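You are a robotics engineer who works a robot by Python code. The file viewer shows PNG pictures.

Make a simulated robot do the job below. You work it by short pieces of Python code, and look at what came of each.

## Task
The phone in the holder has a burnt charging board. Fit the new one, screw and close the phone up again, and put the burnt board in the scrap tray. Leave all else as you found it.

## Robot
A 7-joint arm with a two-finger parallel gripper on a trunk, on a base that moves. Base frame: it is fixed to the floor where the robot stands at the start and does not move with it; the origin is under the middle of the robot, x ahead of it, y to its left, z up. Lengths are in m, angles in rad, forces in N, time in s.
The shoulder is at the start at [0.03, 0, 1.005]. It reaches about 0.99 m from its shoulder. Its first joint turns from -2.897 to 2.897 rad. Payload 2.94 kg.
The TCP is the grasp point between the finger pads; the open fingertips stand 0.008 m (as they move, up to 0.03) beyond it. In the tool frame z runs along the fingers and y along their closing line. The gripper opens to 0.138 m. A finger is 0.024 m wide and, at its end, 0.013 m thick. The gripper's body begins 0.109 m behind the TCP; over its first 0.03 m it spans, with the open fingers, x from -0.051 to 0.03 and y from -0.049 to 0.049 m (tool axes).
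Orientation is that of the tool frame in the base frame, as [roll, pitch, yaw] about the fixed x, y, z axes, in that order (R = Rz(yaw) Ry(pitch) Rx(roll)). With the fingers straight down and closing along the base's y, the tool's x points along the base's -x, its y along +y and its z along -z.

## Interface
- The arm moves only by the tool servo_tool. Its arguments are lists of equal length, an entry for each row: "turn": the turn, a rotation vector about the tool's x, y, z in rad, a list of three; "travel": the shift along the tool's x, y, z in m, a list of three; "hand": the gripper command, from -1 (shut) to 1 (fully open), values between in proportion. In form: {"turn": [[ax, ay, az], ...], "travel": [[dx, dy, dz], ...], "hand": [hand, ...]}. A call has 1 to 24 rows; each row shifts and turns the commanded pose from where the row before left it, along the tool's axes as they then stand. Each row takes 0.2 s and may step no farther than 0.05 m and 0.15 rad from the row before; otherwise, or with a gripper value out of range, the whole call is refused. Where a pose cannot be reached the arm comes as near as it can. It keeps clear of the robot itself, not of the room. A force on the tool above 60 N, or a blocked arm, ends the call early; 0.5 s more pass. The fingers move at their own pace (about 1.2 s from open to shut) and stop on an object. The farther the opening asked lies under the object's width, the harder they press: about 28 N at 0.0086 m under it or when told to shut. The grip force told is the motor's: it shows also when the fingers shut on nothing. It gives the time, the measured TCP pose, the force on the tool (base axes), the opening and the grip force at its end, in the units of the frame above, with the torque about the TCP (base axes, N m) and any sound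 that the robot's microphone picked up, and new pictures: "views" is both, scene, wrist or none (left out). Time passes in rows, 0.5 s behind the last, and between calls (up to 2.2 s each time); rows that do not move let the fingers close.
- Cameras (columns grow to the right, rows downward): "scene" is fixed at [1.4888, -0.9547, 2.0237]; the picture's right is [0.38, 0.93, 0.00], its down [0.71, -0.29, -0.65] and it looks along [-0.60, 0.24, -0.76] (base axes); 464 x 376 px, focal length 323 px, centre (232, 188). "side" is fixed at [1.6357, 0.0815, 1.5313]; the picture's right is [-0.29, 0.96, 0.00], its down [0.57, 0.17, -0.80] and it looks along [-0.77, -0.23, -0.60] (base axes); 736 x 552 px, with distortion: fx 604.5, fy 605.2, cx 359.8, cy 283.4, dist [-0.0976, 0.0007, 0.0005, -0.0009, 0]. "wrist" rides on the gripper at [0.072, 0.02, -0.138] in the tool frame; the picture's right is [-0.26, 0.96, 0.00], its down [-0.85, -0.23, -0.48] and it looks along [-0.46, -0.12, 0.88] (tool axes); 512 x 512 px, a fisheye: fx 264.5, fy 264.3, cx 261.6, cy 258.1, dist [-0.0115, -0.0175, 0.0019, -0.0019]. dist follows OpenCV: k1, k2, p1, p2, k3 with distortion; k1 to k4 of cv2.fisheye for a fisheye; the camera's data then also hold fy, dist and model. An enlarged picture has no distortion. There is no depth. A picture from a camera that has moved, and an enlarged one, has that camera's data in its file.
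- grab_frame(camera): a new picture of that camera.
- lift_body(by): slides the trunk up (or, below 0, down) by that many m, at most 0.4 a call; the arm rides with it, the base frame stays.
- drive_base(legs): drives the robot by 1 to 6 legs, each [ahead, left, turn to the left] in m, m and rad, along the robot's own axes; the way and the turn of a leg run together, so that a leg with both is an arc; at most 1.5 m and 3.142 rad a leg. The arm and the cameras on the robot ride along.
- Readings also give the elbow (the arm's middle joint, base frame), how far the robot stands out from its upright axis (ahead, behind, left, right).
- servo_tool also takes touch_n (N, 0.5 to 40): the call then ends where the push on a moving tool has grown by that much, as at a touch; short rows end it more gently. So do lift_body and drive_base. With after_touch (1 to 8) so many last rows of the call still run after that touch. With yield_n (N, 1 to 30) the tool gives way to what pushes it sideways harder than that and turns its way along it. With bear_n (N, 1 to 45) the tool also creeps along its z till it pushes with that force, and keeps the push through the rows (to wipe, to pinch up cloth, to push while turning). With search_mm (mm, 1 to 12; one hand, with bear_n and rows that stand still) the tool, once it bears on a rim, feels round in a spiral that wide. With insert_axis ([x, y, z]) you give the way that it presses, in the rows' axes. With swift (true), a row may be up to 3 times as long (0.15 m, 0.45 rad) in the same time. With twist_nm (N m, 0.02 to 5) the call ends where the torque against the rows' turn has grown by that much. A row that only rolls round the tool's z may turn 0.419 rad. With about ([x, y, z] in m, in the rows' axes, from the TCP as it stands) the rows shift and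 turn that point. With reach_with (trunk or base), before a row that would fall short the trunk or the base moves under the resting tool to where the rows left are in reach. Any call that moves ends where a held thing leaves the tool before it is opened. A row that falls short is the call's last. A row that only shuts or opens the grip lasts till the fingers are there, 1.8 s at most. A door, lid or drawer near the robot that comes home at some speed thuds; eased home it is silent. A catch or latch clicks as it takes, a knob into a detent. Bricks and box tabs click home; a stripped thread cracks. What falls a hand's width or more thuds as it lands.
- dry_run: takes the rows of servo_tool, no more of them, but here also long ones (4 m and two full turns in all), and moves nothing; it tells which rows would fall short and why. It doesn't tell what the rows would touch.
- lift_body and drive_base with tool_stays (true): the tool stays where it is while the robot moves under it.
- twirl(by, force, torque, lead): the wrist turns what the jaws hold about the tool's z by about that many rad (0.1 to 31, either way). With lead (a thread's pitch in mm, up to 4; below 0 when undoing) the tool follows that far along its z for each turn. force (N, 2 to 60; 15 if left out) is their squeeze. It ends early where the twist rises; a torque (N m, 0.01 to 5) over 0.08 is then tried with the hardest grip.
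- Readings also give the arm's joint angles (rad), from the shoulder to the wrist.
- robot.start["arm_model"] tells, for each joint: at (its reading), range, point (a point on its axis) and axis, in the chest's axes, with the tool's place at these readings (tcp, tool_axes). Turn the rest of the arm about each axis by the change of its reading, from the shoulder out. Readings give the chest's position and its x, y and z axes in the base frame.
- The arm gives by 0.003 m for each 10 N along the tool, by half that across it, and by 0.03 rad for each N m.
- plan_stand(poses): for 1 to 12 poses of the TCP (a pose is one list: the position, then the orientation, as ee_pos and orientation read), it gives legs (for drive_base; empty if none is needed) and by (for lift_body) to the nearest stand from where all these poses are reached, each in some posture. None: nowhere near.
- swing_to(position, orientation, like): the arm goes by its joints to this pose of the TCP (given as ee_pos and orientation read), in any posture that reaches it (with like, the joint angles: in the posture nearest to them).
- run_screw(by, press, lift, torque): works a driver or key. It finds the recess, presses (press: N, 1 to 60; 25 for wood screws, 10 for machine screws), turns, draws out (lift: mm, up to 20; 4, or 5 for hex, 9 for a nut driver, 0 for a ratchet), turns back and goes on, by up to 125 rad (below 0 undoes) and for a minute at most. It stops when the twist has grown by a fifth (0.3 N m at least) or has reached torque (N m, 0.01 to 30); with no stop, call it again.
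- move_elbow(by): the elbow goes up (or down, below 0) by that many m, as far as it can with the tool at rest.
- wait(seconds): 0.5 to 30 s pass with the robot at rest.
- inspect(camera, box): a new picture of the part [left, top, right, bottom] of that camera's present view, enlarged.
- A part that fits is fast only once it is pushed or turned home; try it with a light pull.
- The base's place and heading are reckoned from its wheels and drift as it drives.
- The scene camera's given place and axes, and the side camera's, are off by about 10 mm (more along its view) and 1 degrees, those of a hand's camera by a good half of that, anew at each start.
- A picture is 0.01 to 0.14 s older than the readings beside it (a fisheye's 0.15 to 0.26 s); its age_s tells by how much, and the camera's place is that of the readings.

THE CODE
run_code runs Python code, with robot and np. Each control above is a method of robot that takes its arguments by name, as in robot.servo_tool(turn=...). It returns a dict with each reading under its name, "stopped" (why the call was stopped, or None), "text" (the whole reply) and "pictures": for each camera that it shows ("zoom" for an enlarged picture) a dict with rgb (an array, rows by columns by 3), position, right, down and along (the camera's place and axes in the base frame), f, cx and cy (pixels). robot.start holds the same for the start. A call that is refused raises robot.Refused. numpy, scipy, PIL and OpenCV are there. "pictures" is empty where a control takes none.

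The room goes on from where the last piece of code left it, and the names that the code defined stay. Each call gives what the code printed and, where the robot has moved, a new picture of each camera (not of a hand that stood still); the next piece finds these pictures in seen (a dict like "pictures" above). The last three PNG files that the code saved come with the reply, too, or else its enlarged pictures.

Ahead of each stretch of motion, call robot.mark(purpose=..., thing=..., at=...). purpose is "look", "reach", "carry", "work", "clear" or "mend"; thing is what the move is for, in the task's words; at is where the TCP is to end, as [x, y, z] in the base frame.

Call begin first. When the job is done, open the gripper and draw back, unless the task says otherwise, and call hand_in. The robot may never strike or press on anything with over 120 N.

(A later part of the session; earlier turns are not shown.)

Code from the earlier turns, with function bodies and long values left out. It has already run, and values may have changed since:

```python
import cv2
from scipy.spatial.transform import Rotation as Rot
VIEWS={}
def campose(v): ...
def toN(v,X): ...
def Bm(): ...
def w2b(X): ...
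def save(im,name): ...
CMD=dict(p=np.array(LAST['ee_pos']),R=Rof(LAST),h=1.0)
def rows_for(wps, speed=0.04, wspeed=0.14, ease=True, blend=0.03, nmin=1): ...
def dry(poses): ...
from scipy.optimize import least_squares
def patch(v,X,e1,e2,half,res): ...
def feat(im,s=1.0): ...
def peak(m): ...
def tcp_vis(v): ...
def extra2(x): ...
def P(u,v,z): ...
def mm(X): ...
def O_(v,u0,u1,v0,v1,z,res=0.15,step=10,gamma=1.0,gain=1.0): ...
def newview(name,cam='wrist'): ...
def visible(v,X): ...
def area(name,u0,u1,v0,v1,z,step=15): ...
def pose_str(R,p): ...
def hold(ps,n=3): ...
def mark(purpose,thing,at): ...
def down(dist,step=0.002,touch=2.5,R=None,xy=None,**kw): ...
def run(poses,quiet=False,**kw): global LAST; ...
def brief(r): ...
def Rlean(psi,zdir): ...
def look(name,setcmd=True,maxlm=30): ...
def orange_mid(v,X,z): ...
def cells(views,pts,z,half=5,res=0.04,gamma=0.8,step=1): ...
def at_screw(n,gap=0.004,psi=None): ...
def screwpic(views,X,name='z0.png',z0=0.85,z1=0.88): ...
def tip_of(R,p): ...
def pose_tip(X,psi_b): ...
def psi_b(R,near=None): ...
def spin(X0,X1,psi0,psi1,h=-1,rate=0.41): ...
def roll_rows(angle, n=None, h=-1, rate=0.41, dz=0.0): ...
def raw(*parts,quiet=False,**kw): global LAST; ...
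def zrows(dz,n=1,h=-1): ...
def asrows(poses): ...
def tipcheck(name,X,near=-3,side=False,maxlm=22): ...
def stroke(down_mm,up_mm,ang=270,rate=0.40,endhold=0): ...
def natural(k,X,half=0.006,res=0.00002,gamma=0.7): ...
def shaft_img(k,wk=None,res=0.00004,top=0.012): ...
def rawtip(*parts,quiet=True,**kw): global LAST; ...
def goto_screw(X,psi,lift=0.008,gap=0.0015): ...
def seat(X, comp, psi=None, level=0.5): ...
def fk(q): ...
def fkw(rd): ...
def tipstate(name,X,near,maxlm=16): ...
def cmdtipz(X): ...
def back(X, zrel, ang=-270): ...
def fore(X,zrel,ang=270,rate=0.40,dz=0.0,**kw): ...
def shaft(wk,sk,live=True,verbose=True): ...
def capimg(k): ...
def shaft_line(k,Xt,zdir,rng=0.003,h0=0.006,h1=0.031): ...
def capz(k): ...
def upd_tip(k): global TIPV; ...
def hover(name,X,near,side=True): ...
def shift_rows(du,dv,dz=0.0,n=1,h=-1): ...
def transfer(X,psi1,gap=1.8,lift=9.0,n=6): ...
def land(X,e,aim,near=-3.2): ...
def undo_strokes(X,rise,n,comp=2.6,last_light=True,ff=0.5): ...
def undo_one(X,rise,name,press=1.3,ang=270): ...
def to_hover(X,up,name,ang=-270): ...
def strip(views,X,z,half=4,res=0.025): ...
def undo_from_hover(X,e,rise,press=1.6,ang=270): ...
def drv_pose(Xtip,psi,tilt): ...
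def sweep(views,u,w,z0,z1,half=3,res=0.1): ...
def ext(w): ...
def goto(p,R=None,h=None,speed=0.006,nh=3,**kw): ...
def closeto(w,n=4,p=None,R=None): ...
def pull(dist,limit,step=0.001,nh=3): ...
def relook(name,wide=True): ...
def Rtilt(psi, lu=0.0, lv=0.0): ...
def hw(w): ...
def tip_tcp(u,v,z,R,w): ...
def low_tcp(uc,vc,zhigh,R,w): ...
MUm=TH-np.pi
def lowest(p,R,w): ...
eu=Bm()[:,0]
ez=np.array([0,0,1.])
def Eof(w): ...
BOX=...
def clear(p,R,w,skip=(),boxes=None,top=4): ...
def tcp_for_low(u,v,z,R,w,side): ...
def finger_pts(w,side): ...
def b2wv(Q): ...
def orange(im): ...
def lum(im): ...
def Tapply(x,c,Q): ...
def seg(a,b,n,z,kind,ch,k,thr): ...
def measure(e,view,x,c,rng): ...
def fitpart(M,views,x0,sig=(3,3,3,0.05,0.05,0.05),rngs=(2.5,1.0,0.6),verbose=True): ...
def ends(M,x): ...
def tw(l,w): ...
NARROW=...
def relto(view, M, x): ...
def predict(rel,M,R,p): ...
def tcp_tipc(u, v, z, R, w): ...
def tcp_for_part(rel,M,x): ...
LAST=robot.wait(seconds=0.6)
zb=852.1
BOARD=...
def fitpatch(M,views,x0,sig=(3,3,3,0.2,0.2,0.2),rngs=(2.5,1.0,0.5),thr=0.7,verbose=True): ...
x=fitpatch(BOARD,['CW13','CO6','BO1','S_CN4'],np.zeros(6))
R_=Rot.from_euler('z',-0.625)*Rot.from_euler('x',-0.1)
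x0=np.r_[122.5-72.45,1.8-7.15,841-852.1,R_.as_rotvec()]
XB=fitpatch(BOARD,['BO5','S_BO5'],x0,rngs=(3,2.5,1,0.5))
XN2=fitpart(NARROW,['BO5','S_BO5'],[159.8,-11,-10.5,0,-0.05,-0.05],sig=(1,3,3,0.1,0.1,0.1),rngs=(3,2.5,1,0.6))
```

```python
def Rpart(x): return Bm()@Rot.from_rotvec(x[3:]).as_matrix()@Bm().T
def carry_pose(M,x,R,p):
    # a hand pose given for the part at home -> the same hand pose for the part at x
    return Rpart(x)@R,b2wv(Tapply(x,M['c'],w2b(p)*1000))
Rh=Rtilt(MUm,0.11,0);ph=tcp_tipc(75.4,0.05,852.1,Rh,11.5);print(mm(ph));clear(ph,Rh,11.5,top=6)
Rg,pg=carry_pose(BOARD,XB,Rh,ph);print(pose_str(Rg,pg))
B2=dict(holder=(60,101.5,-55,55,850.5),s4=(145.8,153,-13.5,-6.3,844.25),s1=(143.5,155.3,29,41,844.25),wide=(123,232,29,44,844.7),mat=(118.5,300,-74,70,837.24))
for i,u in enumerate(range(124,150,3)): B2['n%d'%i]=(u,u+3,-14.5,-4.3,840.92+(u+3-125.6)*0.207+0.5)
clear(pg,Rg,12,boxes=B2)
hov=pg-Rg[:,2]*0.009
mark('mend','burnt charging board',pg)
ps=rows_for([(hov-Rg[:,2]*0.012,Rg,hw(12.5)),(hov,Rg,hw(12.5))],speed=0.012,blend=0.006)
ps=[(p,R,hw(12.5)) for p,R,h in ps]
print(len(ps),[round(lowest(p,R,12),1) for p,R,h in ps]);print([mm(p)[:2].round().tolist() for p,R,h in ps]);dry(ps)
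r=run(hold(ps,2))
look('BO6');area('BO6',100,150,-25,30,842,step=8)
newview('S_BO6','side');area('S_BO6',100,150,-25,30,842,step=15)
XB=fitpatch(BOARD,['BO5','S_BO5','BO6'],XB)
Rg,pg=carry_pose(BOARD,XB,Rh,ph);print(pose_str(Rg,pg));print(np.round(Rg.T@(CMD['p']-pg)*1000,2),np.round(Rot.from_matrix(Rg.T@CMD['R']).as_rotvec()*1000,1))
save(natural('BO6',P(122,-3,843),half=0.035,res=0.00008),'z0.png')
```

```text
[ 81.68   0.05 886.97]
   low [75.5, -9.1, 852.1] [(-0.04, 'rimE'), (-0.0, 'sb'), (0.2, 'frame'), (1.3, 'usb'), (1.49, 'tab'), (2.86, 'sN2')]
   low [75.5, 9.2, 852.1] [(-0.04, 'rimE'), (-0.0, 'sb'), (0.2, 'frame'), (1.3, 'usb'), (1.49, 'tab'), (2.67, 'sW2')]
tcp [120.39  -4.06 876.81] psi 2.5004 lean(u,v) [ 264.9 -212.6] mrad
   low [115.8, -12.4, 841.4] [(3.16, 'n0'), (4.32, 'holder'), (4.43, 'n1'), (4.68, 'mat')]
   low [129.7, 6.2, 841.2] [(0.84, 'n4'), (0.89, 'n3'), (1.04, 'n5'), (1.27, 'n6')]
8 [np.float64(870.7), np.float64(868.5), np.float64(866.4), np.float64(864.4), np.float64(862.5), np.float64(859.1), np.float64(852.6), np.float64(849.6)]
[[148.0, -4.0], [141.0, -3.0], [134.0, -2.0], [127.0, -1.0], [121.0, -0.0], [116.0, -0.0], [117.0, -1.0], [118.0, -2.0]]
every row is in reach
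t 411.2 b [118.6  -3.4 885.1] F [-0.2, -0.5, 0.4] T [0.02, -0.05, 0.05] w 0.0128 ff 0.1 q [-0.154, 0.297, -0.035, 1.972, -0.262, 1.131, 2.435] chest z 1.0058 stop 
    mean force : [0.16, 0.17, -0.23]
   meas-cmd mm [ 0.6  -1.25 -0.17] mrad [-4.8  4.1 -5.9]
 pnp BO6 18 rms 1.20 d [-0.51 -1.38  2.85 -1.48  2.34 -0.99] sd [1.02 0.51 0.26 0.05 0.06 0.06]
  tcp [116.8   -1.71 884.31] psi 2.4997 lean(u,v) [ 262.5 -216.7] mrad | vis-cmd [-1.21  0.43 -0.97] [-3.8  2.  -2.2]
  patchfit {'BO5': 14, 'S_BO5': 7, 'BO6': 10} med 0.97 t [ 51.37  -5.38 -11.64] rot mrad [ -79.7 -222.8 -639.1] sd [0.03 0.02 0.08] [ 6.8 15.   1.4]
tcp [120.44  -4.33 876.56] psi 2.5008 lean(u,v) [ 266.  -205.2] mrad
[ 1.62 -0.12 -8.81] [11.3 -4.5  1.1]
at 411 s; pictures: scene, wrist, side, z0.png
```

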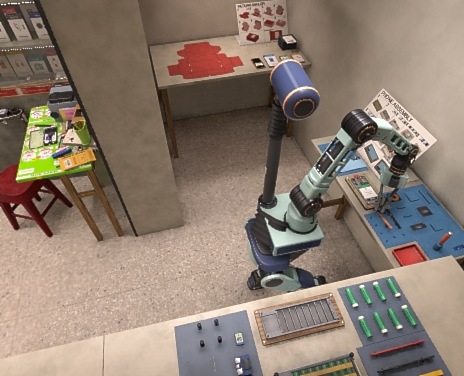

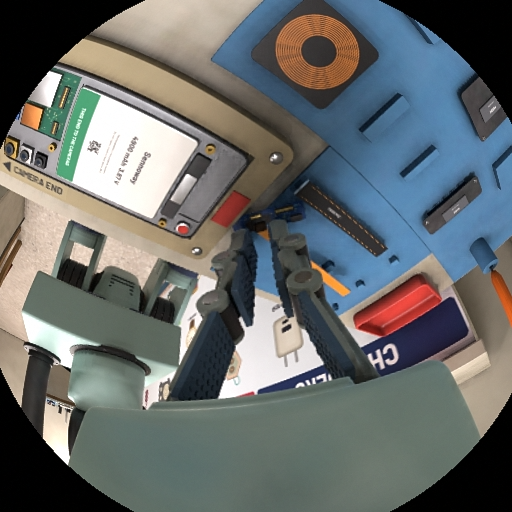

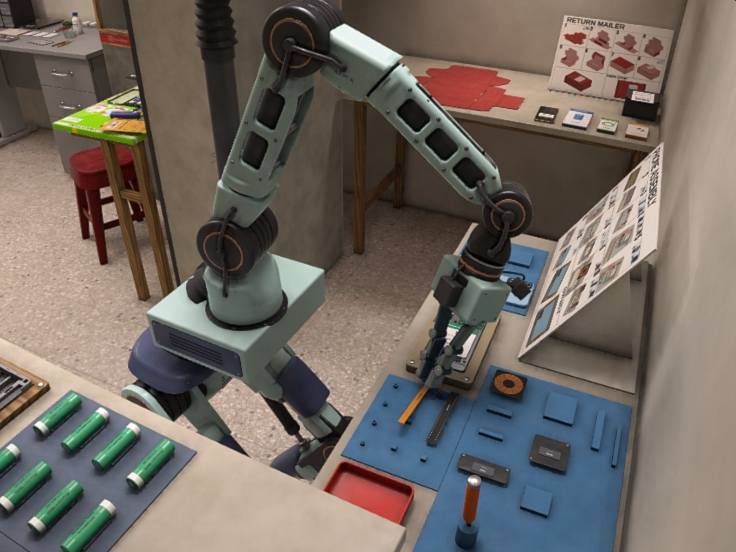

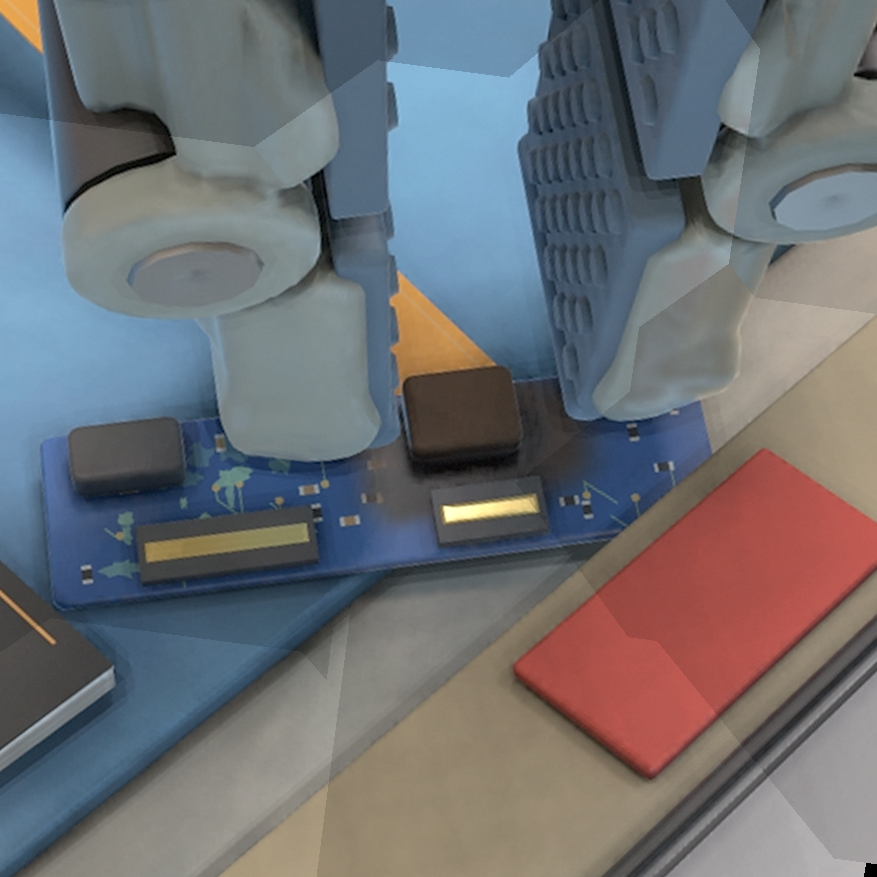

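```python
R=CMD['R'].copy();h=CMD['h']
tipv=np.array([9.8,0,33.0])/1000
tgt=pg+Rg@tipv-R@tipv
ps=[(tgt-R[:,2]*d/1000,R,h) for d in (6,3,1.3,0.3,-0.5,-1.1,-1.5,-1.5,-1.5)]
r=run(ps,touch_n=7)
look('BO7',setcmd=False);area('BO7',100,150,-25,30,842,step=8)
newview('S_BO7','side');area('S_BO7',100,150,-25,30,842,step=15)
XB=fitpatch(BOARD,['BO7','S_BO7'],XB,sig=(1,1,0.7,0.03,0.05,0.03))
def inpart(view,M,x):
    R,p=tcp_vis(view);Rp=Rpart(x).T;return P(*(M['c']+(w2b(p)*1000-M['c']-x[:3])@Rot.from_rotvec(x[3:]).as_matrix())),Rp@R
BB={k:BOX[k] for k in('usb','sb','sW2','sN2','blk')}
clear(*inpart('BO7',BOARD,XB),r['width']*1000,boxes=BB)
save(natural('BO7',P(122,-3,843),half=0.035,res=0.00008),'z0.png')
```

```text
t 413.2 b [122.4  -5.8 877. ] F [-0.5, 0.5, 3.2] T [-0.01, 0.02, -0.05] w 0.0128 ff 0.1 q [-0.148, 0.304, -0.04, 1.99, -0.265, 1.103, 2.431] chest z 1.0058 stop 
    mean force : [-0.78, 0.58, 2.79]
   meas-cmd mm [ 1.48 -1.48  1.87] mrad [ 2.4  1.9 -0.6]
 pnp BO7 17 rms 0.92 d [ 0.51 -1.9   2.85 -1.02  2.26 -0.32] sd [1.11 0.5  0.26 0.05 0.05 0.07]
  tcp [120.92  -3.66 876.65] psi 2.5011 lean(u,v) [ 261.7 -213.8] mrad | vis-cmd [-0.01  0.61  1.52] [2.7 1.3 1.9]
  patchfit {'BO7': 8, 'S_BO7': 3} med 0.93 t [ 51.36  -5.27 -11.71] rot mrad [ -78.1 -238.8 -639.1] sd [0.1  0.08 0.18] [11.3 26.2  5.2]
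   low [75.7, -8.9, 852.3] [(0.15, 'sb'), (1.49, 'usb'), (3.16, 'sN2'), (19.05, 'sW2')]
   low [75.7, 14.7, 851.9] [(-0.22, 'sb'), (2.42, 'usb'), (2.82, 'sW2'), (2.89, 'blk')]
at 413 s; pictures: scene, wrist, side, z0.png
```

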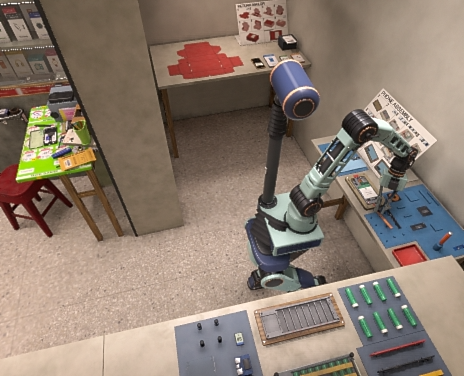

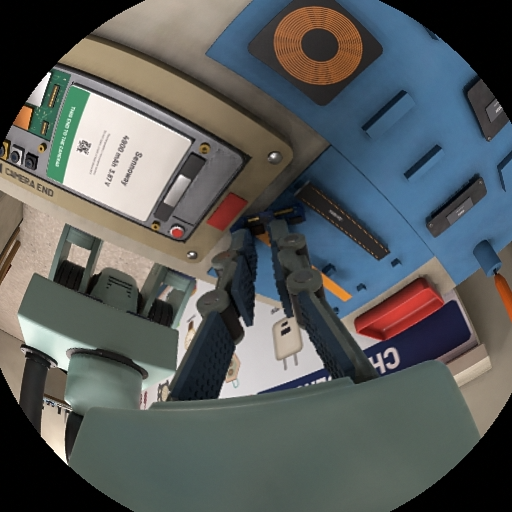

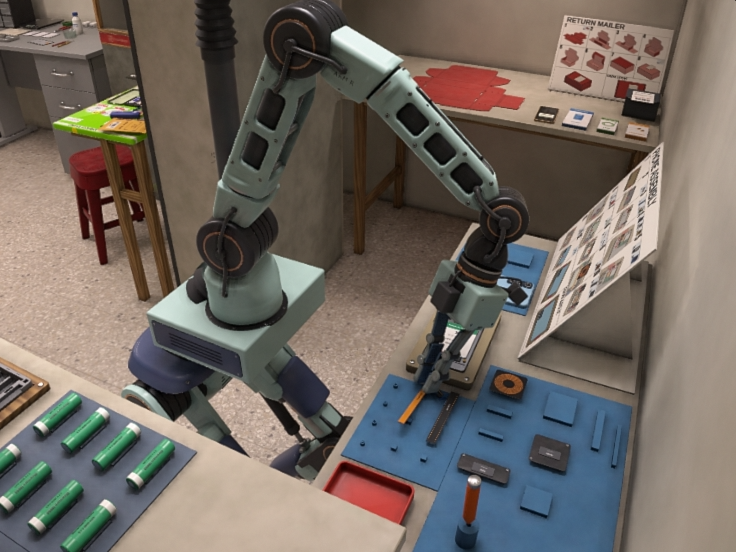

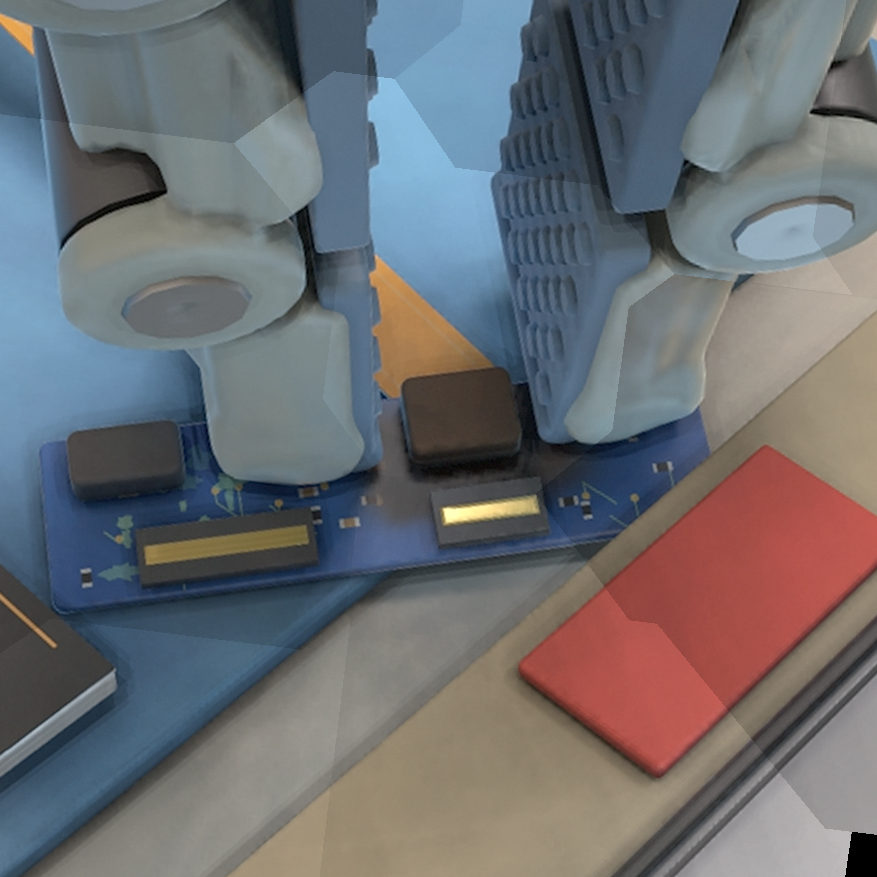

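```python
R=CMD['R'].copy();q=CMD['p']+R[:,2]*0.0012-R[:,1]*0.0003
r=run([(q,R,CMD['h'])]+[(q,R,hw(4.8))]*4)
look('BO8',setcmd=False);area('BO8',100,150,-25,30,842,step=8)
XB=fitpatch(BOARD,['BO8'],XB,sig=(1,1,0.4,0.02,0.03,0.03));RELB=relto('BO8',BOARD,XB)
clear(*inpart('BO8',BOARD,XB),r['width']*1000,boxes=BB)
if r['width']>0.008:
    ps=[(q+ez*d/1000+eu*0.0015*min(1,d/6),R,hw(4.8)) for d in (1.2,2.5,4,5.5,7,8.5,10,10,10)]
    r=run(ps,touch_n=15)
    look('BO9');area('BO9',100,150,-25,30,850,step=8)
    x=fitpatch(BOARD,['BO9'],predict(RELB,BOARD,CMD['R'],CMD['p']),sig=(1,1,0.4,0.02,0.03,0.03));print(np.round(predict(RELB,BOARD,CMD['R'],CMD['p']),3))
    def tv(k):
        Rt,pt=tcp_vis(k);X=pt+Rt@np.array([0.010,0.007,0.034]);im=patch(k,X,Rt[:,1],Rt[:,0],0.028,0.00008);return (255*(im/255.)**0.7).astype(np.uint8)
    save(np.hstack([tv('BO8'),tv('BO9')]),'z0.png')
```

```text
t 414.5 b [123.4  -6.5 876.2] F [-1.0, 0.9, 5.5] T [0.04, 0.0, -0.02] w 0.0091 ff 13.6 q [-0.148, 0.3, -0.04, 1.995, -0.265, 1.098, 2.431] chest z 1.0058 stop 
    mean force : [-1.4, 0.7, 5.08]
   meas-cmd mm [ 2.37 -1.73  2.19] mrad [5.1 2.4 0. ]
 pnp BO8 17 rms 0.87 d [ 0.16 -0.8   2.15 -2.14  2.52  0.28] sd [0.83 0.47 0.27 0.05 0.05 0.05]
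  tcp [120.91  -4.44 876.5 ] psi 2.5009 lean(u,v) [ 260.7 -211.1] mrad | vis-cmd [-0.15  0.33  2.49] [5.4 2.4 2.2]
  patchfit {'BO8': 9} med 0.45 t [ 51.19  -5.38 -11.41] rot mrad [ -80.8 -224.6 -644.6] sd [0.12 0.1  0.2 ] [12.7 16.3  7.5]
   low [76.0, -7.4, 852.0] [(-0.08, 'sb'), (0.03, 'usb'), (3.17, 'sN2'), (17.65, 'sW2')]
   low [75.9, 12.5, 851.9] [(-0.22, 'sb'), (0.16, 'usb'), (3.05, 'sW2'), (3.51, 'sN2')]
t 416.5 b [125.9  -5.6 883.7] F [-0.1, -0.5, 0.0] T [-0.01, 0.0, 0.0] w 0.0091 ff 13.7 q [-0.145, 0.291, -0.044, 1.983, -0.264, 1.121, 2.419] chest z 1.0058 stop 
    mean force : [0.36, 0.08, 0.19]
   meas-cmd mm [ 3.36 -0.85 -0.31] mrad [ 2.4  1.9 -0.6]
 pnp BO9 16 rms 0.77 d [-0.67 -0.89  2.46 -2.25  2.76  0.35] sd [0.9  0.53 0.28 0.06 0.05 0.05]
  tcp [123.64  -3.36 884.11] psi 2.5014 lean(u,v) [ 261.6 -214.3] mrad | vis-cmd [1.08 1.41 0.1 ] [2.  1.4 2. ]
  patchfit {'BO9': 11} med 0.46 t [54.12 -4.5  -3.97] rot mrad [ -83.5 -224.4 -642.8] sd [0.1  0.1  0.18] [10.4 15.8  5.8]
[53.963 -4.417 -3.829 -0.084 -0.227 -0.645]
at 417 s; pictures: scene, wrist, side, z0.png
```

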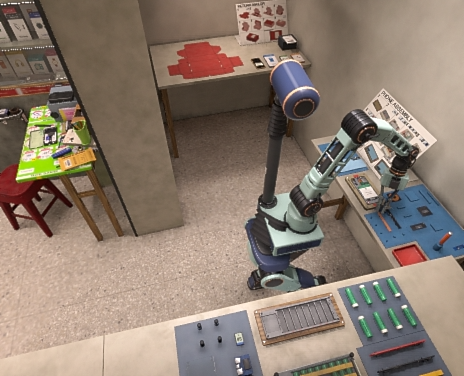

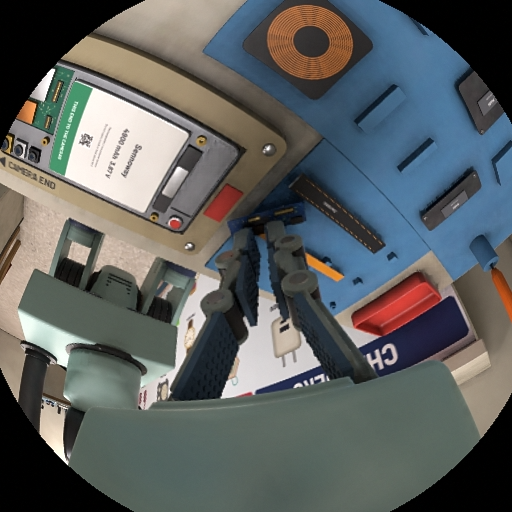

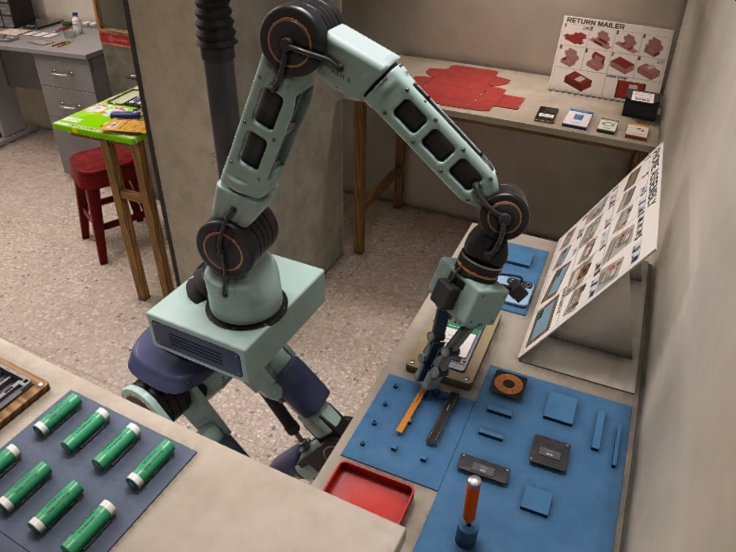

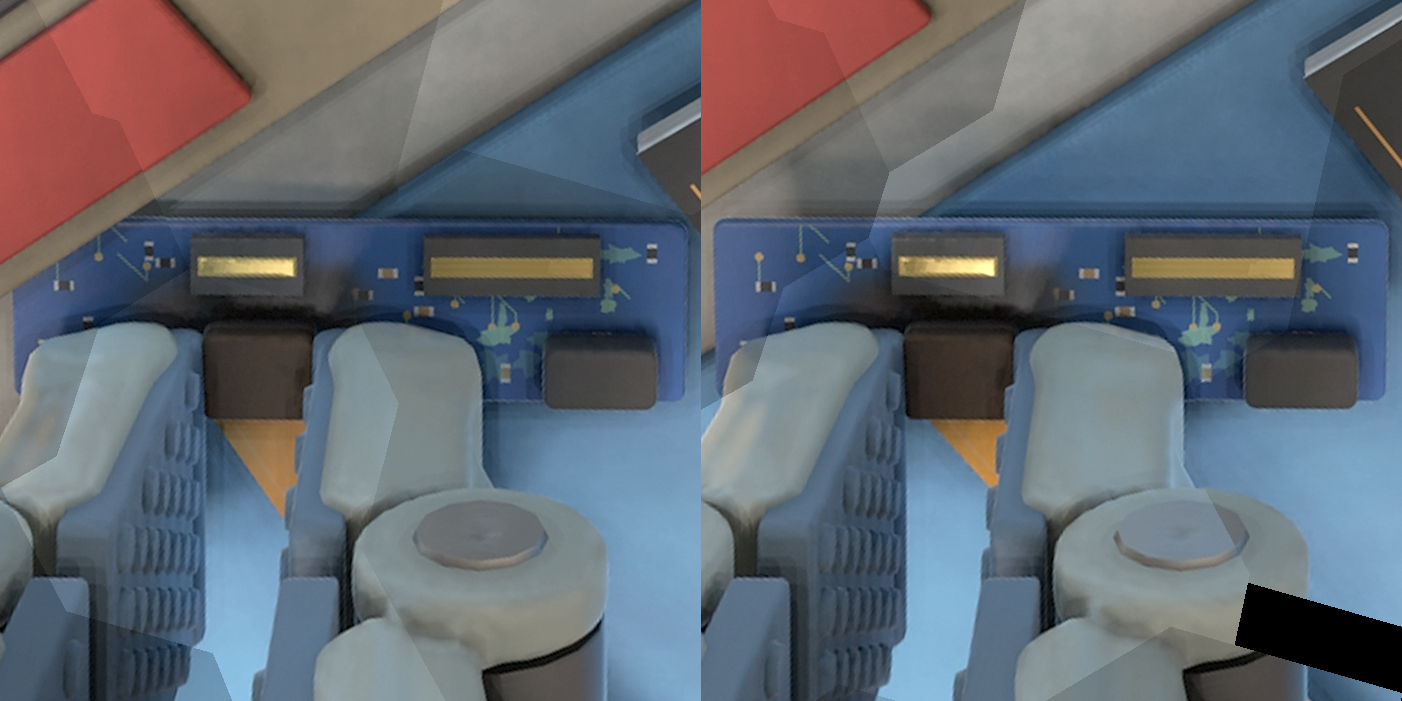

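```python
R=CMD['R'].copy();h=CMD['h'];p0=CMD['p'].copy()
Rt_,tgt=tcp_for_part(RELB,BOARD,np.array([355-72.45,-10-7.15,838-852.1,0,0,0.0]));print(pose_str(Rt_,tgt))
mark('carry','burnt charging board',tgt)
ps=rows_for([(p0+ez*0.014,R,h),(np.r_[tgt[:2],0.904],Rt_,h),(tgt+ez*0.008,Rt_,h)],speed=0.028,blend=0.012)
def blow(p,R):
    x=predict(RELB,BOARD,R,p);Q=Tapply(x,BOARD['c'],np.array([(65.1,-19.6,851.1),(79.8,-19.6,851.1),(65.1,33.9,851.1),(79.8,33.9,851.1)]));return [round(Q[:,0].min()),round(Q[:,0].max()),round(Q[:,2].min(),1)]
print([blow(p,R_) for p,R_,h_ in ps]);dry(ps)
r=run(hold(ps,1))
if not r['stopped']:
    r=down(0.014,0.002,touch=2.0)
look('BO10');area('BO10',345,365,-40,20,838,step=8)
save(natural('BO10',P(352,-8,838),half=0.06,res=0.00014),'z0.png')
save(tv('BO10'),'z1.png')
```

```text
tcp [364.84 -16.79 872.44] psi -3.1361 lean(u,v) [107.2  -6.2] mrad
[[106, 150, np.float64(857.5)], [130, 172, np.float64(860.0)], [157, 196, np.float64(860.8)], [184, 219, np.float64(861.6)], [210, 243, np.float64(862.5)], [237, 266, np.float64(863.5)], [264, 290, np.float64(864.6)], [291, 313, np.float64(865.8)], [318, 336, np.float64(867.1)], [343, 358, np.float64(867.0)], [348, 362, np.float64(853.0)], [348, 362, np.float64(845.0)]]
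every row is in reach
t 419.6 b [368.5 -21.3 882.7] F [0.2, -0.5, 0.1] T [-0.03, 0.02, 0.0] w 0.0091 ff 13.6 q [0.428, 0.297, -0.183, 1.937, -0.051, 0.848, 0.953] chest z 1.0058 stop 
   meas-cmd mm [ 3.63 -4.52  2.26] mrad [ 2.2 -5.6 -2. ]
t 421.2 b [366.3 -19.7 873. ] F [0.4, 0.6, -0.9] T [-0.05, 0.02, -0.01] w 0.0091 ff 13.6 q [0.426, 0.312, -0.183, 1.943, -0.047, 0.827, 0.955] chest z 1.0058 stop stopped in row 6: the force on the tool changed by as much as was asked; the commanded pose now lies on the ro
   meas-cmd mm [ 1.47 -2.92  0.  ] mrad [ 2.2 -5.6 -2. ]
 pnp BO10 6 rms 1.01 d [ 1.48  1.14  2.58 -1.19  1.92  0.86] sd [2.82 2.04 0.67 0.09 0.14 0.19]
  tcp [365.1  -17.84 874.29] psi -3.1361 lean(u,v) [110.2  -1.5] mrad | vis-cmd [ 0.26 -1.06  1.29] [ 4.6 -3.   0.6]
at 421 s; pictures: scene, wrist, side, z0.png, z1.png
```

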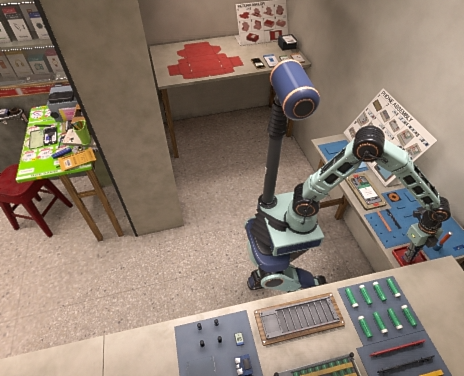

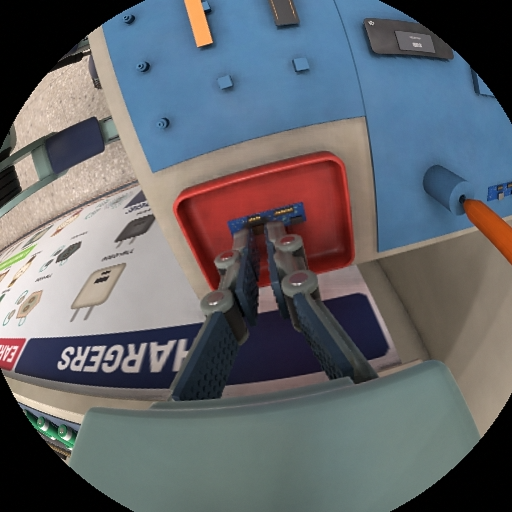

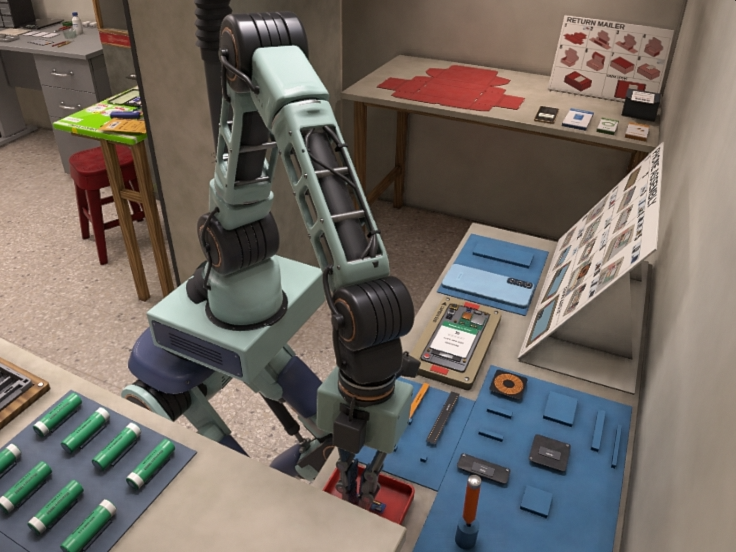

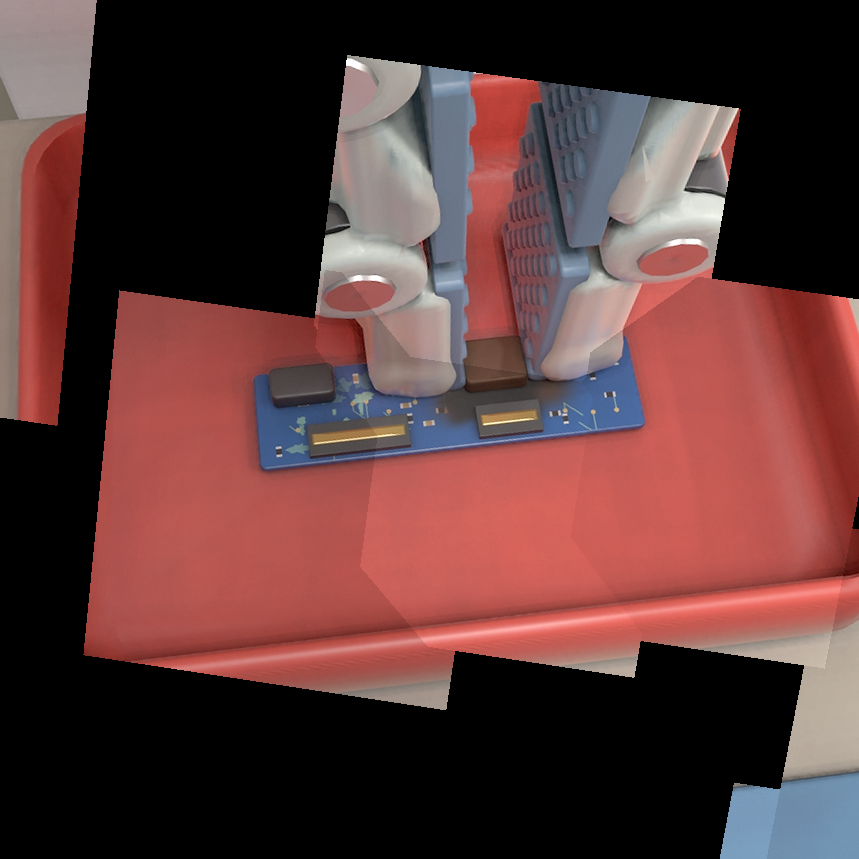

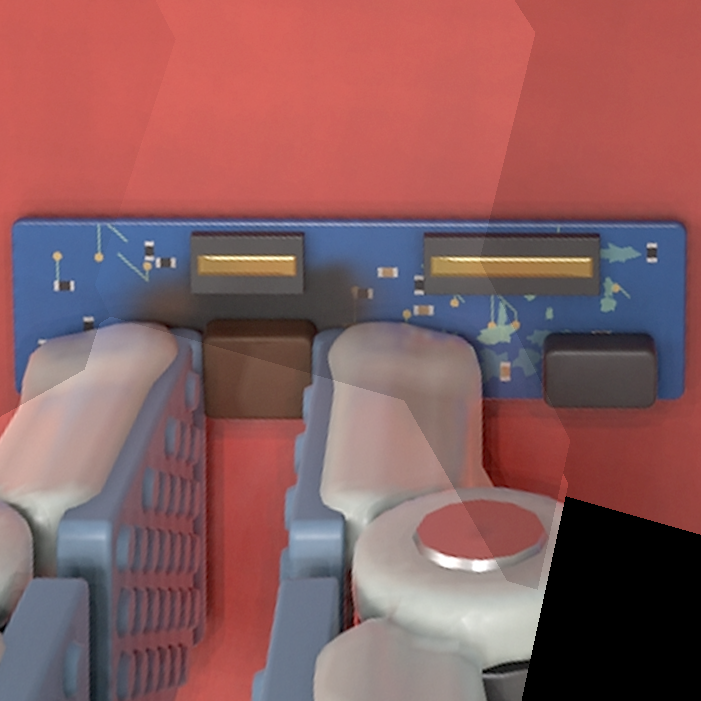

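```python
XNB=fitpatch(BOARD,['J','S_BO4'],[375.3-72.45,221.1-7.15,838.25-852.1,0,0,0.036],sig=(2,2,0.1,0.003,0.003,0.05),thr=0.6)
Rh=Rtilt(MUm,0.13,0);ph=tcp_tipc(75.2,0.05,852.1,Rh,12);clear(ph,Rh,12,top=6);clear(ph-ez*0.0003,Rh,9.1,top=6)
Rg,pg=carry_pose(BOARD,XNB,Rh,ph);print(pose_str(Rg,pg))
R0=CMD['R'].copy();p0=CMD['p'].copy()
hov=pg+ez*0.010
ps=rows_for([(p0+ez*0.012,R0,hw(14)),(P(355,-5,912),R0,hw(14)),(P(295,65,912),R0,hw(14)),(P(295,180,910),Rg,hw(13)),(hov+ez*0.012,Rg,hw(12.5)),(hov,Rg,hw(12.5))],speed=0.034,blend=0.05)
print([mm(p).round().tolist() for p,R_,h_ in ps]);dry(ps+[(pg-ez*0.003,Rg,hw(12))])
```

```text
patchfit {'J': 12, 'S_BO4': 1} med 0.52 t [302.73 214.3  -13.81] rot mrad [ 2.7  0.3 35.1] sd [0.02 0.06 0.1 ] [2.  2.9 1.2]
   low [75.3, -9.4, 852.1] [(-0.0, 'sb'), (0.07, 'rimE'), (0.2, 'frame'), (1.55, 'usb'), (1.71, 'tab'), (2.74, 'sN2')]
   low [75.3, 9.4, 852.1] [(-0.0, 'sb'), (0.07, 'rimE'), (0.2, 'frame'), (1.55, 'usb'), (1.71, 'tab'), (2.48, 'sW2')]
   low [75.3, -7.9, 852.1] [(0.03, 'sb'), (0.1, 'rimE'), (0.12, 'usb'), (0.23, 'frame'), (1.75, 'tab'), (2.47, 'sN2')]
   low [75.3, 8.0, 852.1] [(0.03, 'sb'), (0.1, 'rimE'), (0.12, 'usb'), (0.23, 'frame'), (1.75, 'tab'), (2.45, 'sW2')]
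tcp [383.81 214.56 873.31] psi -3.1068 lean(u,v) [129.2   7.2] mrad
[[364.0, -16.0, 889.0], [352.0, -1.0, 911.0], [332.0, 22.0, 912.0], [313.0, 46.0, 912.0], [300.0, 72.0, 912.0], [295.0, 102.0, 911.0], [295.0, 133.0, 911.0], [299.0, 161.0, 910.0], [313.0, 182.0, 907.0], [338.0, 197.0, 903.0], [366.0, 208.0, 898.0], [383.0, 214.0, 892.0], [384.0, 215.0, 883.0]]
every row is in reach
at 421 s; pictures: scene, wrist, side
```

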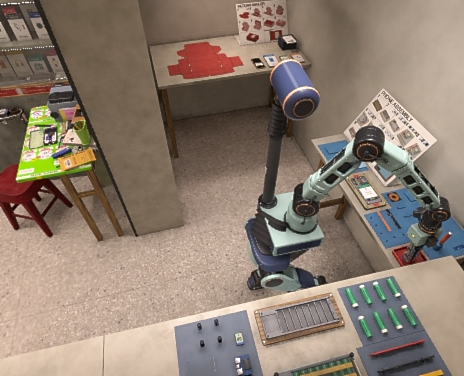

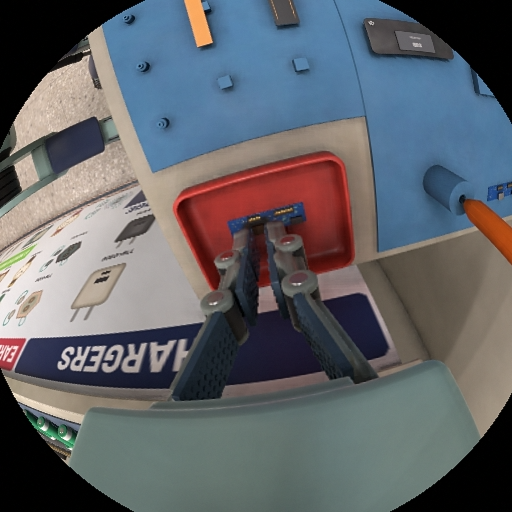

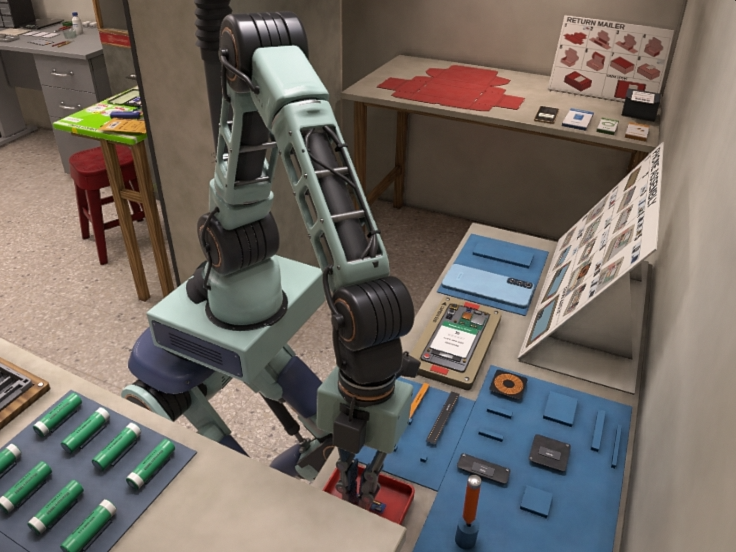

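```python
mark('clear','burnt charging board',p0+ez*0.02)
r=run([(p0,R0,hw(14))]*2,quiet=True)
mark('reach','new charging board',pg)
r=run(hold(ps,2))
look('NB1');area('NB1',365,385,192,250,838,step=8)
XNB=fitpatch(BOARD,['NB1'],XNB,sig=(2,2,0.05,0.002,0.002,0.02),thr=0.6)
Rg,pg=carry_pose(BOARD,XNB,Rh,ph);print(pose_str(Rg,pg));print(np.round(Rg.T@(CMD['p']-pg)*1000,2),np.round(Rot.from_matrix(Rg.T@CMD['R']).as_rotvec()*1000,1))
save(O_('NB1',355,405,185,255,838.25,res=0.08,step=2,gamma=0.7),'z0.png')
```

```text
t 425.1 b [386.4 212.8 882.4] F [-0.3, 0.3, -0.5] T [0.01, 0.0, 0.04] w 0.0134 ff 0.0 q [0.332, 0.862, -0.119, 0.983, -0.026, 1.239, 1.093] chest z 1.0058 stop 
    mean force : [-0.17, 0.18, -0.06]
   meas-cmd mm [ 2.63 -1.76 -0.91] mrad [-2.  -1.3  1.1]
 pnp NB1 4 rms 3.20 d [ 0.7   2.21  0.03 -3.56  0.92  0.3 ] sd [3.76 3.51 1.8  0.17 0.3  0.55]
  tcp [382.56 213.15 882.79] psi -3.1060 lean(u,v) [127.6   5.4] mrad | vis-cmd [-1.25 -1.4  -0.51] [-1.9  1.6  0.6]
  patchfit {'NB1': 13} med 0.81 t [302.21 213.63 -13.83] rot mrad [ 3.3  0.3 36.5] sd [0.04 0.02 0.05] [1.9 2.  1.7]
tcp [383.31 213.87 873.28] psi -3.1055 lean(u,v) [129.2   8. ] mrad
[-0.47 -0.66 -9.53] [2.6 1.7 0.5]
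at 425 s; pictures: scene, wrist, side, z0.png
```

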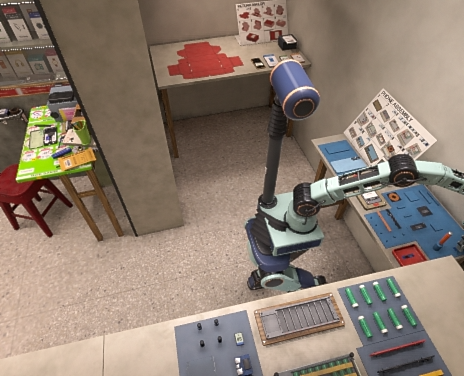

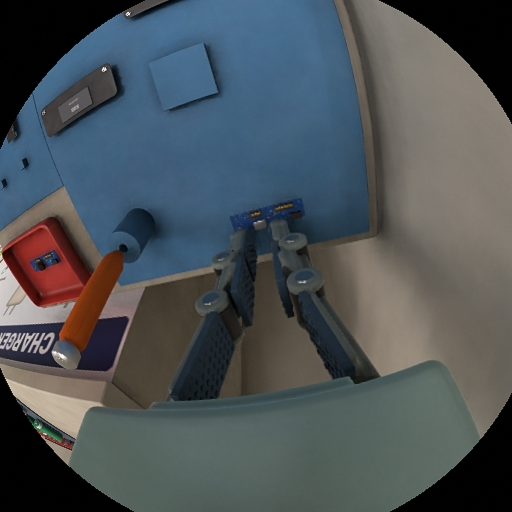

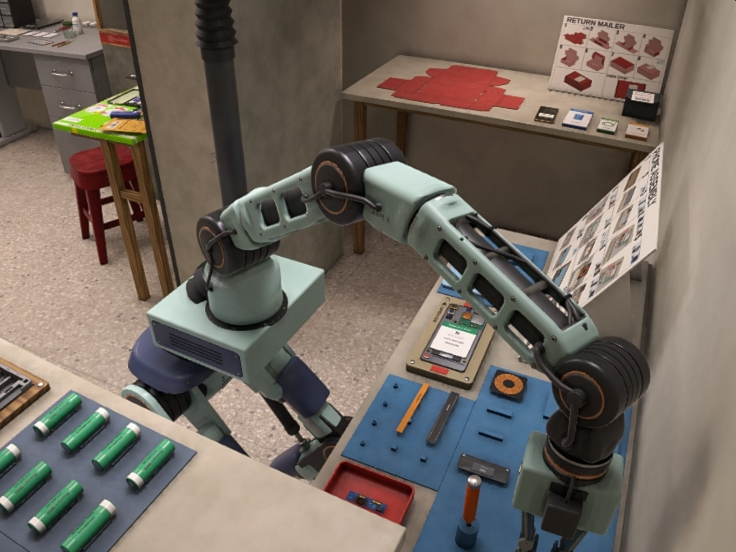

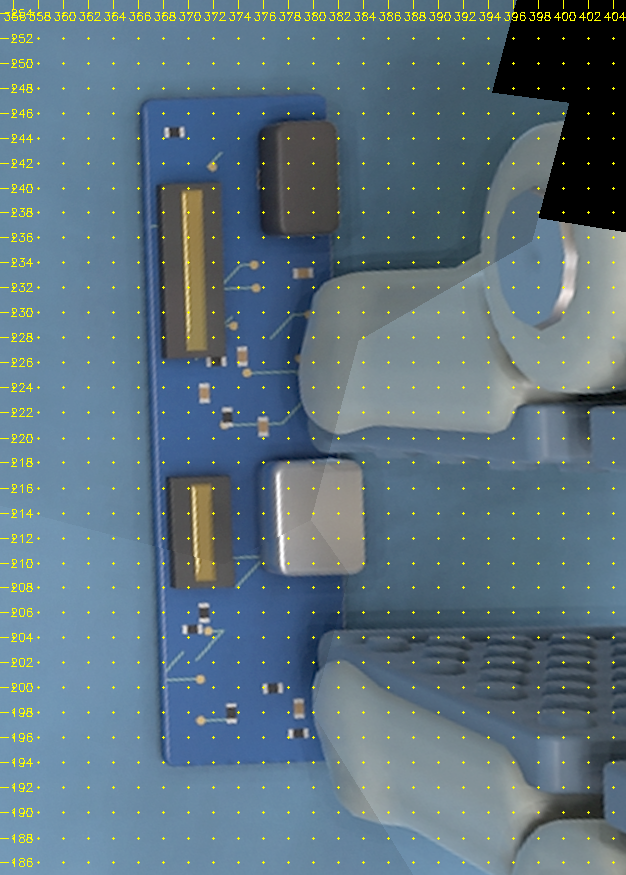

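```python
R=CMD['R'].copy();h=CMD['h']
tgt=pg+Rg@tipv-R@tipv+ez*0.0001
ps=[(tgt+ez*d/1000,R,h) for d in (6,3,1.3,0.3,-0.5,-1.1,-1.6,-1.6,-1.6)]
r=run(ps,touch_n=8)
look('NB2',setcmd=False);area('NB2',365,385,192,250,838,step=8)
x=fitpatch(BOARD,['NB2'],XNB,sig=(2,2,1,0.003,0.003,0.02),thr=0.6)
clear(*inpart('NB2',BOARD,x),r['width']*1000,boxes=BB)
save(tv('NB2'),'z0.png')
```

```text
t 427.1 b [385.3 214.1 874.2] F [-0.6, 0.4, 4.9] T [-0.03, -0.01, 0.0] w 0.0133 ff 0.0 q [0.332, 0.874, -0.12, 0.991, -0.024, 1.216, 1.094] chest z 1.0046 stop 
    mean force : [0.68, -0.1, 4.94]
   meas-cmd mm [1.97 0.19 2.43] mrad [ 2.9 -3.8 -0.1]
 pnp NB2 4 rms 2.92 d [-3.86 -2.73 -3.56 -2.17  0.46  0.54] sd [3.22 3.09 1.89 0.17 0.25 0.48]
  tcp [383.97 213.85 874.05] psi -3.1104 lean(u,v) [134.    3.2] mrad | vis-cmd [ 0.6  -0.11  2.28] [-1.6 -6.5 -4.6]
  patchfit {'NB2': 10} med 0.57 t [302.69 213.35 -13.07] rot mrad [ 3.3  0.2 31.9] sd [0.11 0.03 0.21] [2.9 3.  2. ]
   low [75.7, -9.9, 852.0] [(-0.11, 'sb'), (2.05, 'usb'), (3.19, 'sN2'), (19.56, 'sW2')]
   low [75.7, 14.6, 851.9] [(-0.22, 'sb'), (2.35, 'usb'), (2.82, 'sW2'), (2.97, 'blk')]
at 427 s; pictures: scene, wrist, side, z0.png
```

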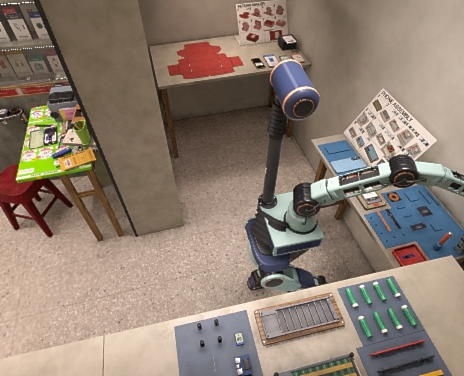

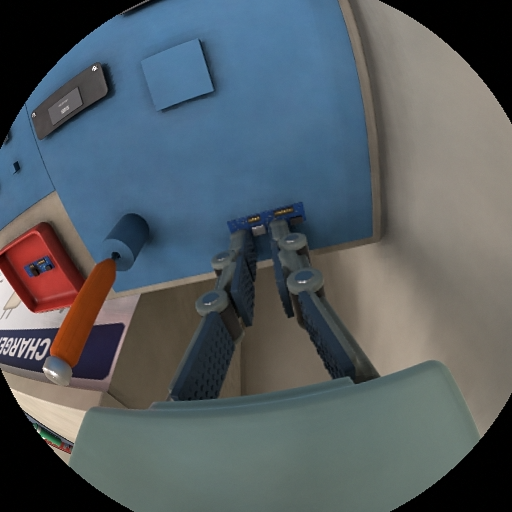

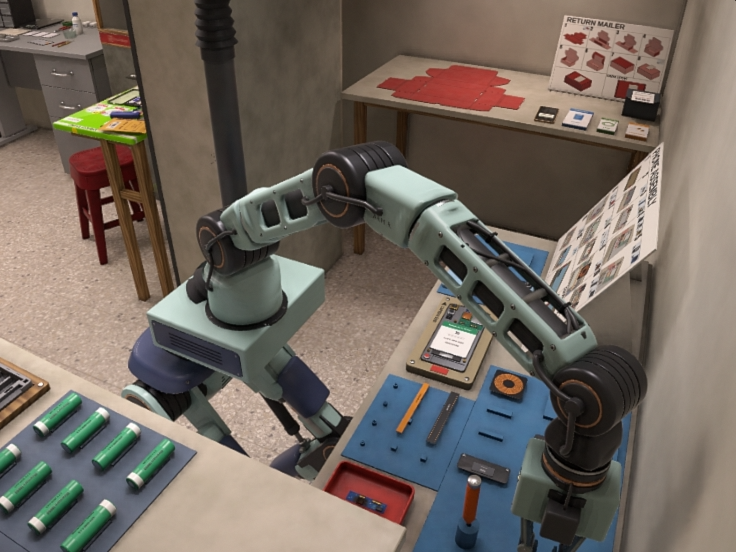

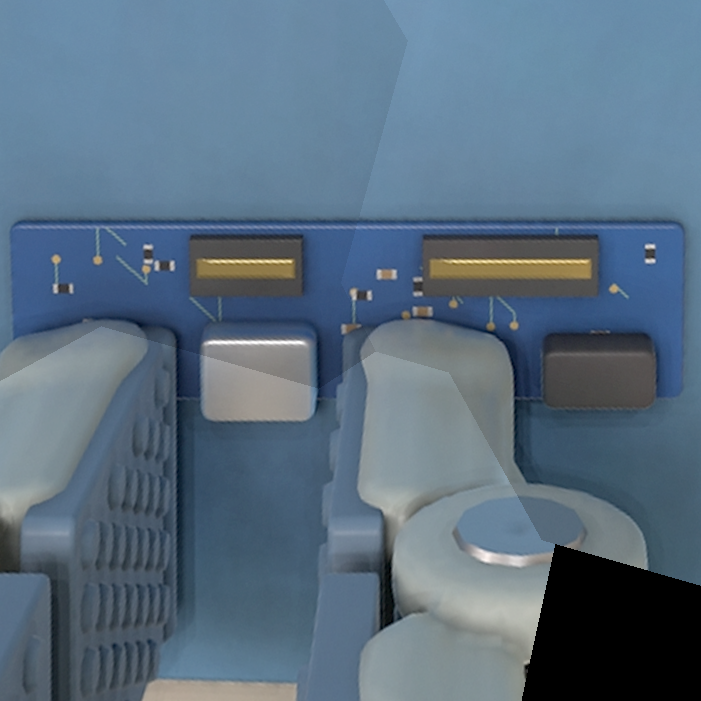

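```python
R=CMD['R'].copy();q=CMD['p']-ez*0.0006
r=run([(q,R,CMD['h'])]+[(q,R,hw(5.3))]*3)
look('NB3',setcmd=False);area('NB3',365,385,192,250,838,step=8)
x=fitpatch(BOARD,['NB3'],x,sig=(2,2,1,0.003,0.003,0.02),thr=0.6);RELB=relto('NB3',BOARD,x)
clear(*inpart('NB3',BOARD,x),r['width']*1000,boxes=BB)
Rt_,tgt=tcp_for_part(RELB,BOARD,np.zeros(6));print(pose_str(Rt_,tgt))
if r['width']>0.0085:
    h=CMD['h'];mark('carry','new charging board',tgt)
    ps=[(q+ez*0.003,R,h),(q+ez*0.008,R,h)]
    sv=dict(CMD);CMD.update(p=ps[-1][0])
    ps+=rows_for([(P(378,213,897),R,h),(P(305,178,899),R,h),(np.r_[tgt[:2],0.901],Rt_,h),(tgt+ez*0.0055,Rt_,h)],speed=0.032,blend=0.02)
    CMD.update(sv)
    print([blow(p,R_) for p,R_,h_ in ps])
    r=run(hold(ps,2))
    look('NB4');area('NB4',60,85,-22,36,857,step=8)
    newview('S_NB4','side');area('S_NB4',60,85,-22,36,855,step=12)
    x=fitpatch(BOARD,['NB4','S_NB4'],predict(RELB,BOARD,CMD['R'],CMD['p']),sig=(1,1,0.5,0.02,0.02,0.02),thr=0.6);print(np.round(predict(RELB,BOARD,CMD['R'],CMD['p']),3));ends(BOARD,x)
    save(np.hstack([tv('NB3'),tv('NB4')]),'z0.png')
```

```text
t 428.2 b [385.3 213.8 874. ] F [0.4, -0.1, 6.0] T [0.03, 0.05, -0.01] w 0.0092 ff 15.8 q [0.332, 0.873, -0.12, 0.997, -0.024, 1.213, 1.094] chest z 1.0046 stop 
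    mean force : [0.23, -0.73, 5.07]
   meas-cmd mm [ 1.91 -0.12  2.83] mrad [ 2.9 -3.8 -0.1]
 pnp NB3 4 rms 3.66 d [-3.59 -2.54 -3.56 -2.19  0.49  0.48] sd [3.29 3.14 2.08 0.18 0.28 0.5 ]
  tcp [383.89 213.56 873.83] psi -3.1103 lean(u,v) [133.8   4.1] mrad | vis-cmd [ 0.53 -0.4   2.66] [-0.7 -6.2 -4.5]
  patchfit {'NB3': 10} med 0.50 t [302.63 213.21 -12.99] rot mrad [ 3.1 -0.  32.2] sd [0.11 0.03 0.21] [2.9 3.  2. ]
   low [75.6, -7.9, 852.1] [(0.02, 'sb'), (0.13, 'usb'), (2.79, 'sN2'), (17.67, 'sW2')]
   low [75.6, 12.5, 852.1] [(-0.05, 'sb'), (0.18, 'usb'), (2.78, 'sW2'), (3.25, 'sN2')]
tcp [ 81.03   0.18 886.84] psi 3.1411 lean(u,v) [133.8  -3.3] mrad
[[366, 383, np.float64(838.4)], [366, 383, np.float64(843.4)], [361, 378, np.float64(857.6)], [335, 351, np.float64(861.9)], [306, 323, np.float64(862.7)], [279, 296, np.float64(863.3)], [255, 271, np.float64(863.5)], [230, 246, np.float64(863.7)], [206, 222, np.float64(864.0)], [181, 197, np.float64(864.2)], [157, 172, np.float64(864.4)], [132, 147, np.float64(864.6)], [107, 123, np.float64(864.9)], [83, 98, np.float64(865.1)], [66, 81, np.float64(864.6)], [65, 80, np.float64(856.6)]]
t 431.9 b [ 84.7  -0.2 890.1] F [1.1, 0.1, -0.2] T [0.02, -0.01, 0.03] w 0.0092 ff 15.2 q [-0.169, 0.136, -0.035, 2.126, -0.162, 0.904, 1.77] chest z 1.0048 stop 
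    mean force : [-0.16, 0.13, -0.28]
   meas-cmd mm [ 3.62 -0.4  -2.24] mrad [-0.4  2.2 -6.3]
 pnp NB4 28 rms 0.88 d [-6.25 -7.92 10.32 -2.11  0.8   1.57] sd [0.41 0.41 0.16 0.03 0.04 0.05]
  tcp [ 81.9    0.42 892.23] psi -3.1370 lean(u,v) [140.5  -7.2] mrad | vis-cmd [ 0.87  0.24 -0.11] [-4.6 -6.7  4.5]
  patchfit {'NB4': 9, 'S_NB4': 2} med 0.70 t [ 1.27 -0.04  4.83] rot mrad [-19.6 -10.7  -4.8] sd [0.07 0.03 0.15] [ 6.  17.5  3.3]
[ 1.071  0.044  5.305 -0.005 -0.007  0.004]
     lo [ 1.14 -0.04  5.35]     hi [ 1.4  -0.05  4.31]     usb [ 1.2  -0.    5.01]
at 432 s; pictures: scene, wrist, side, z0.png
```

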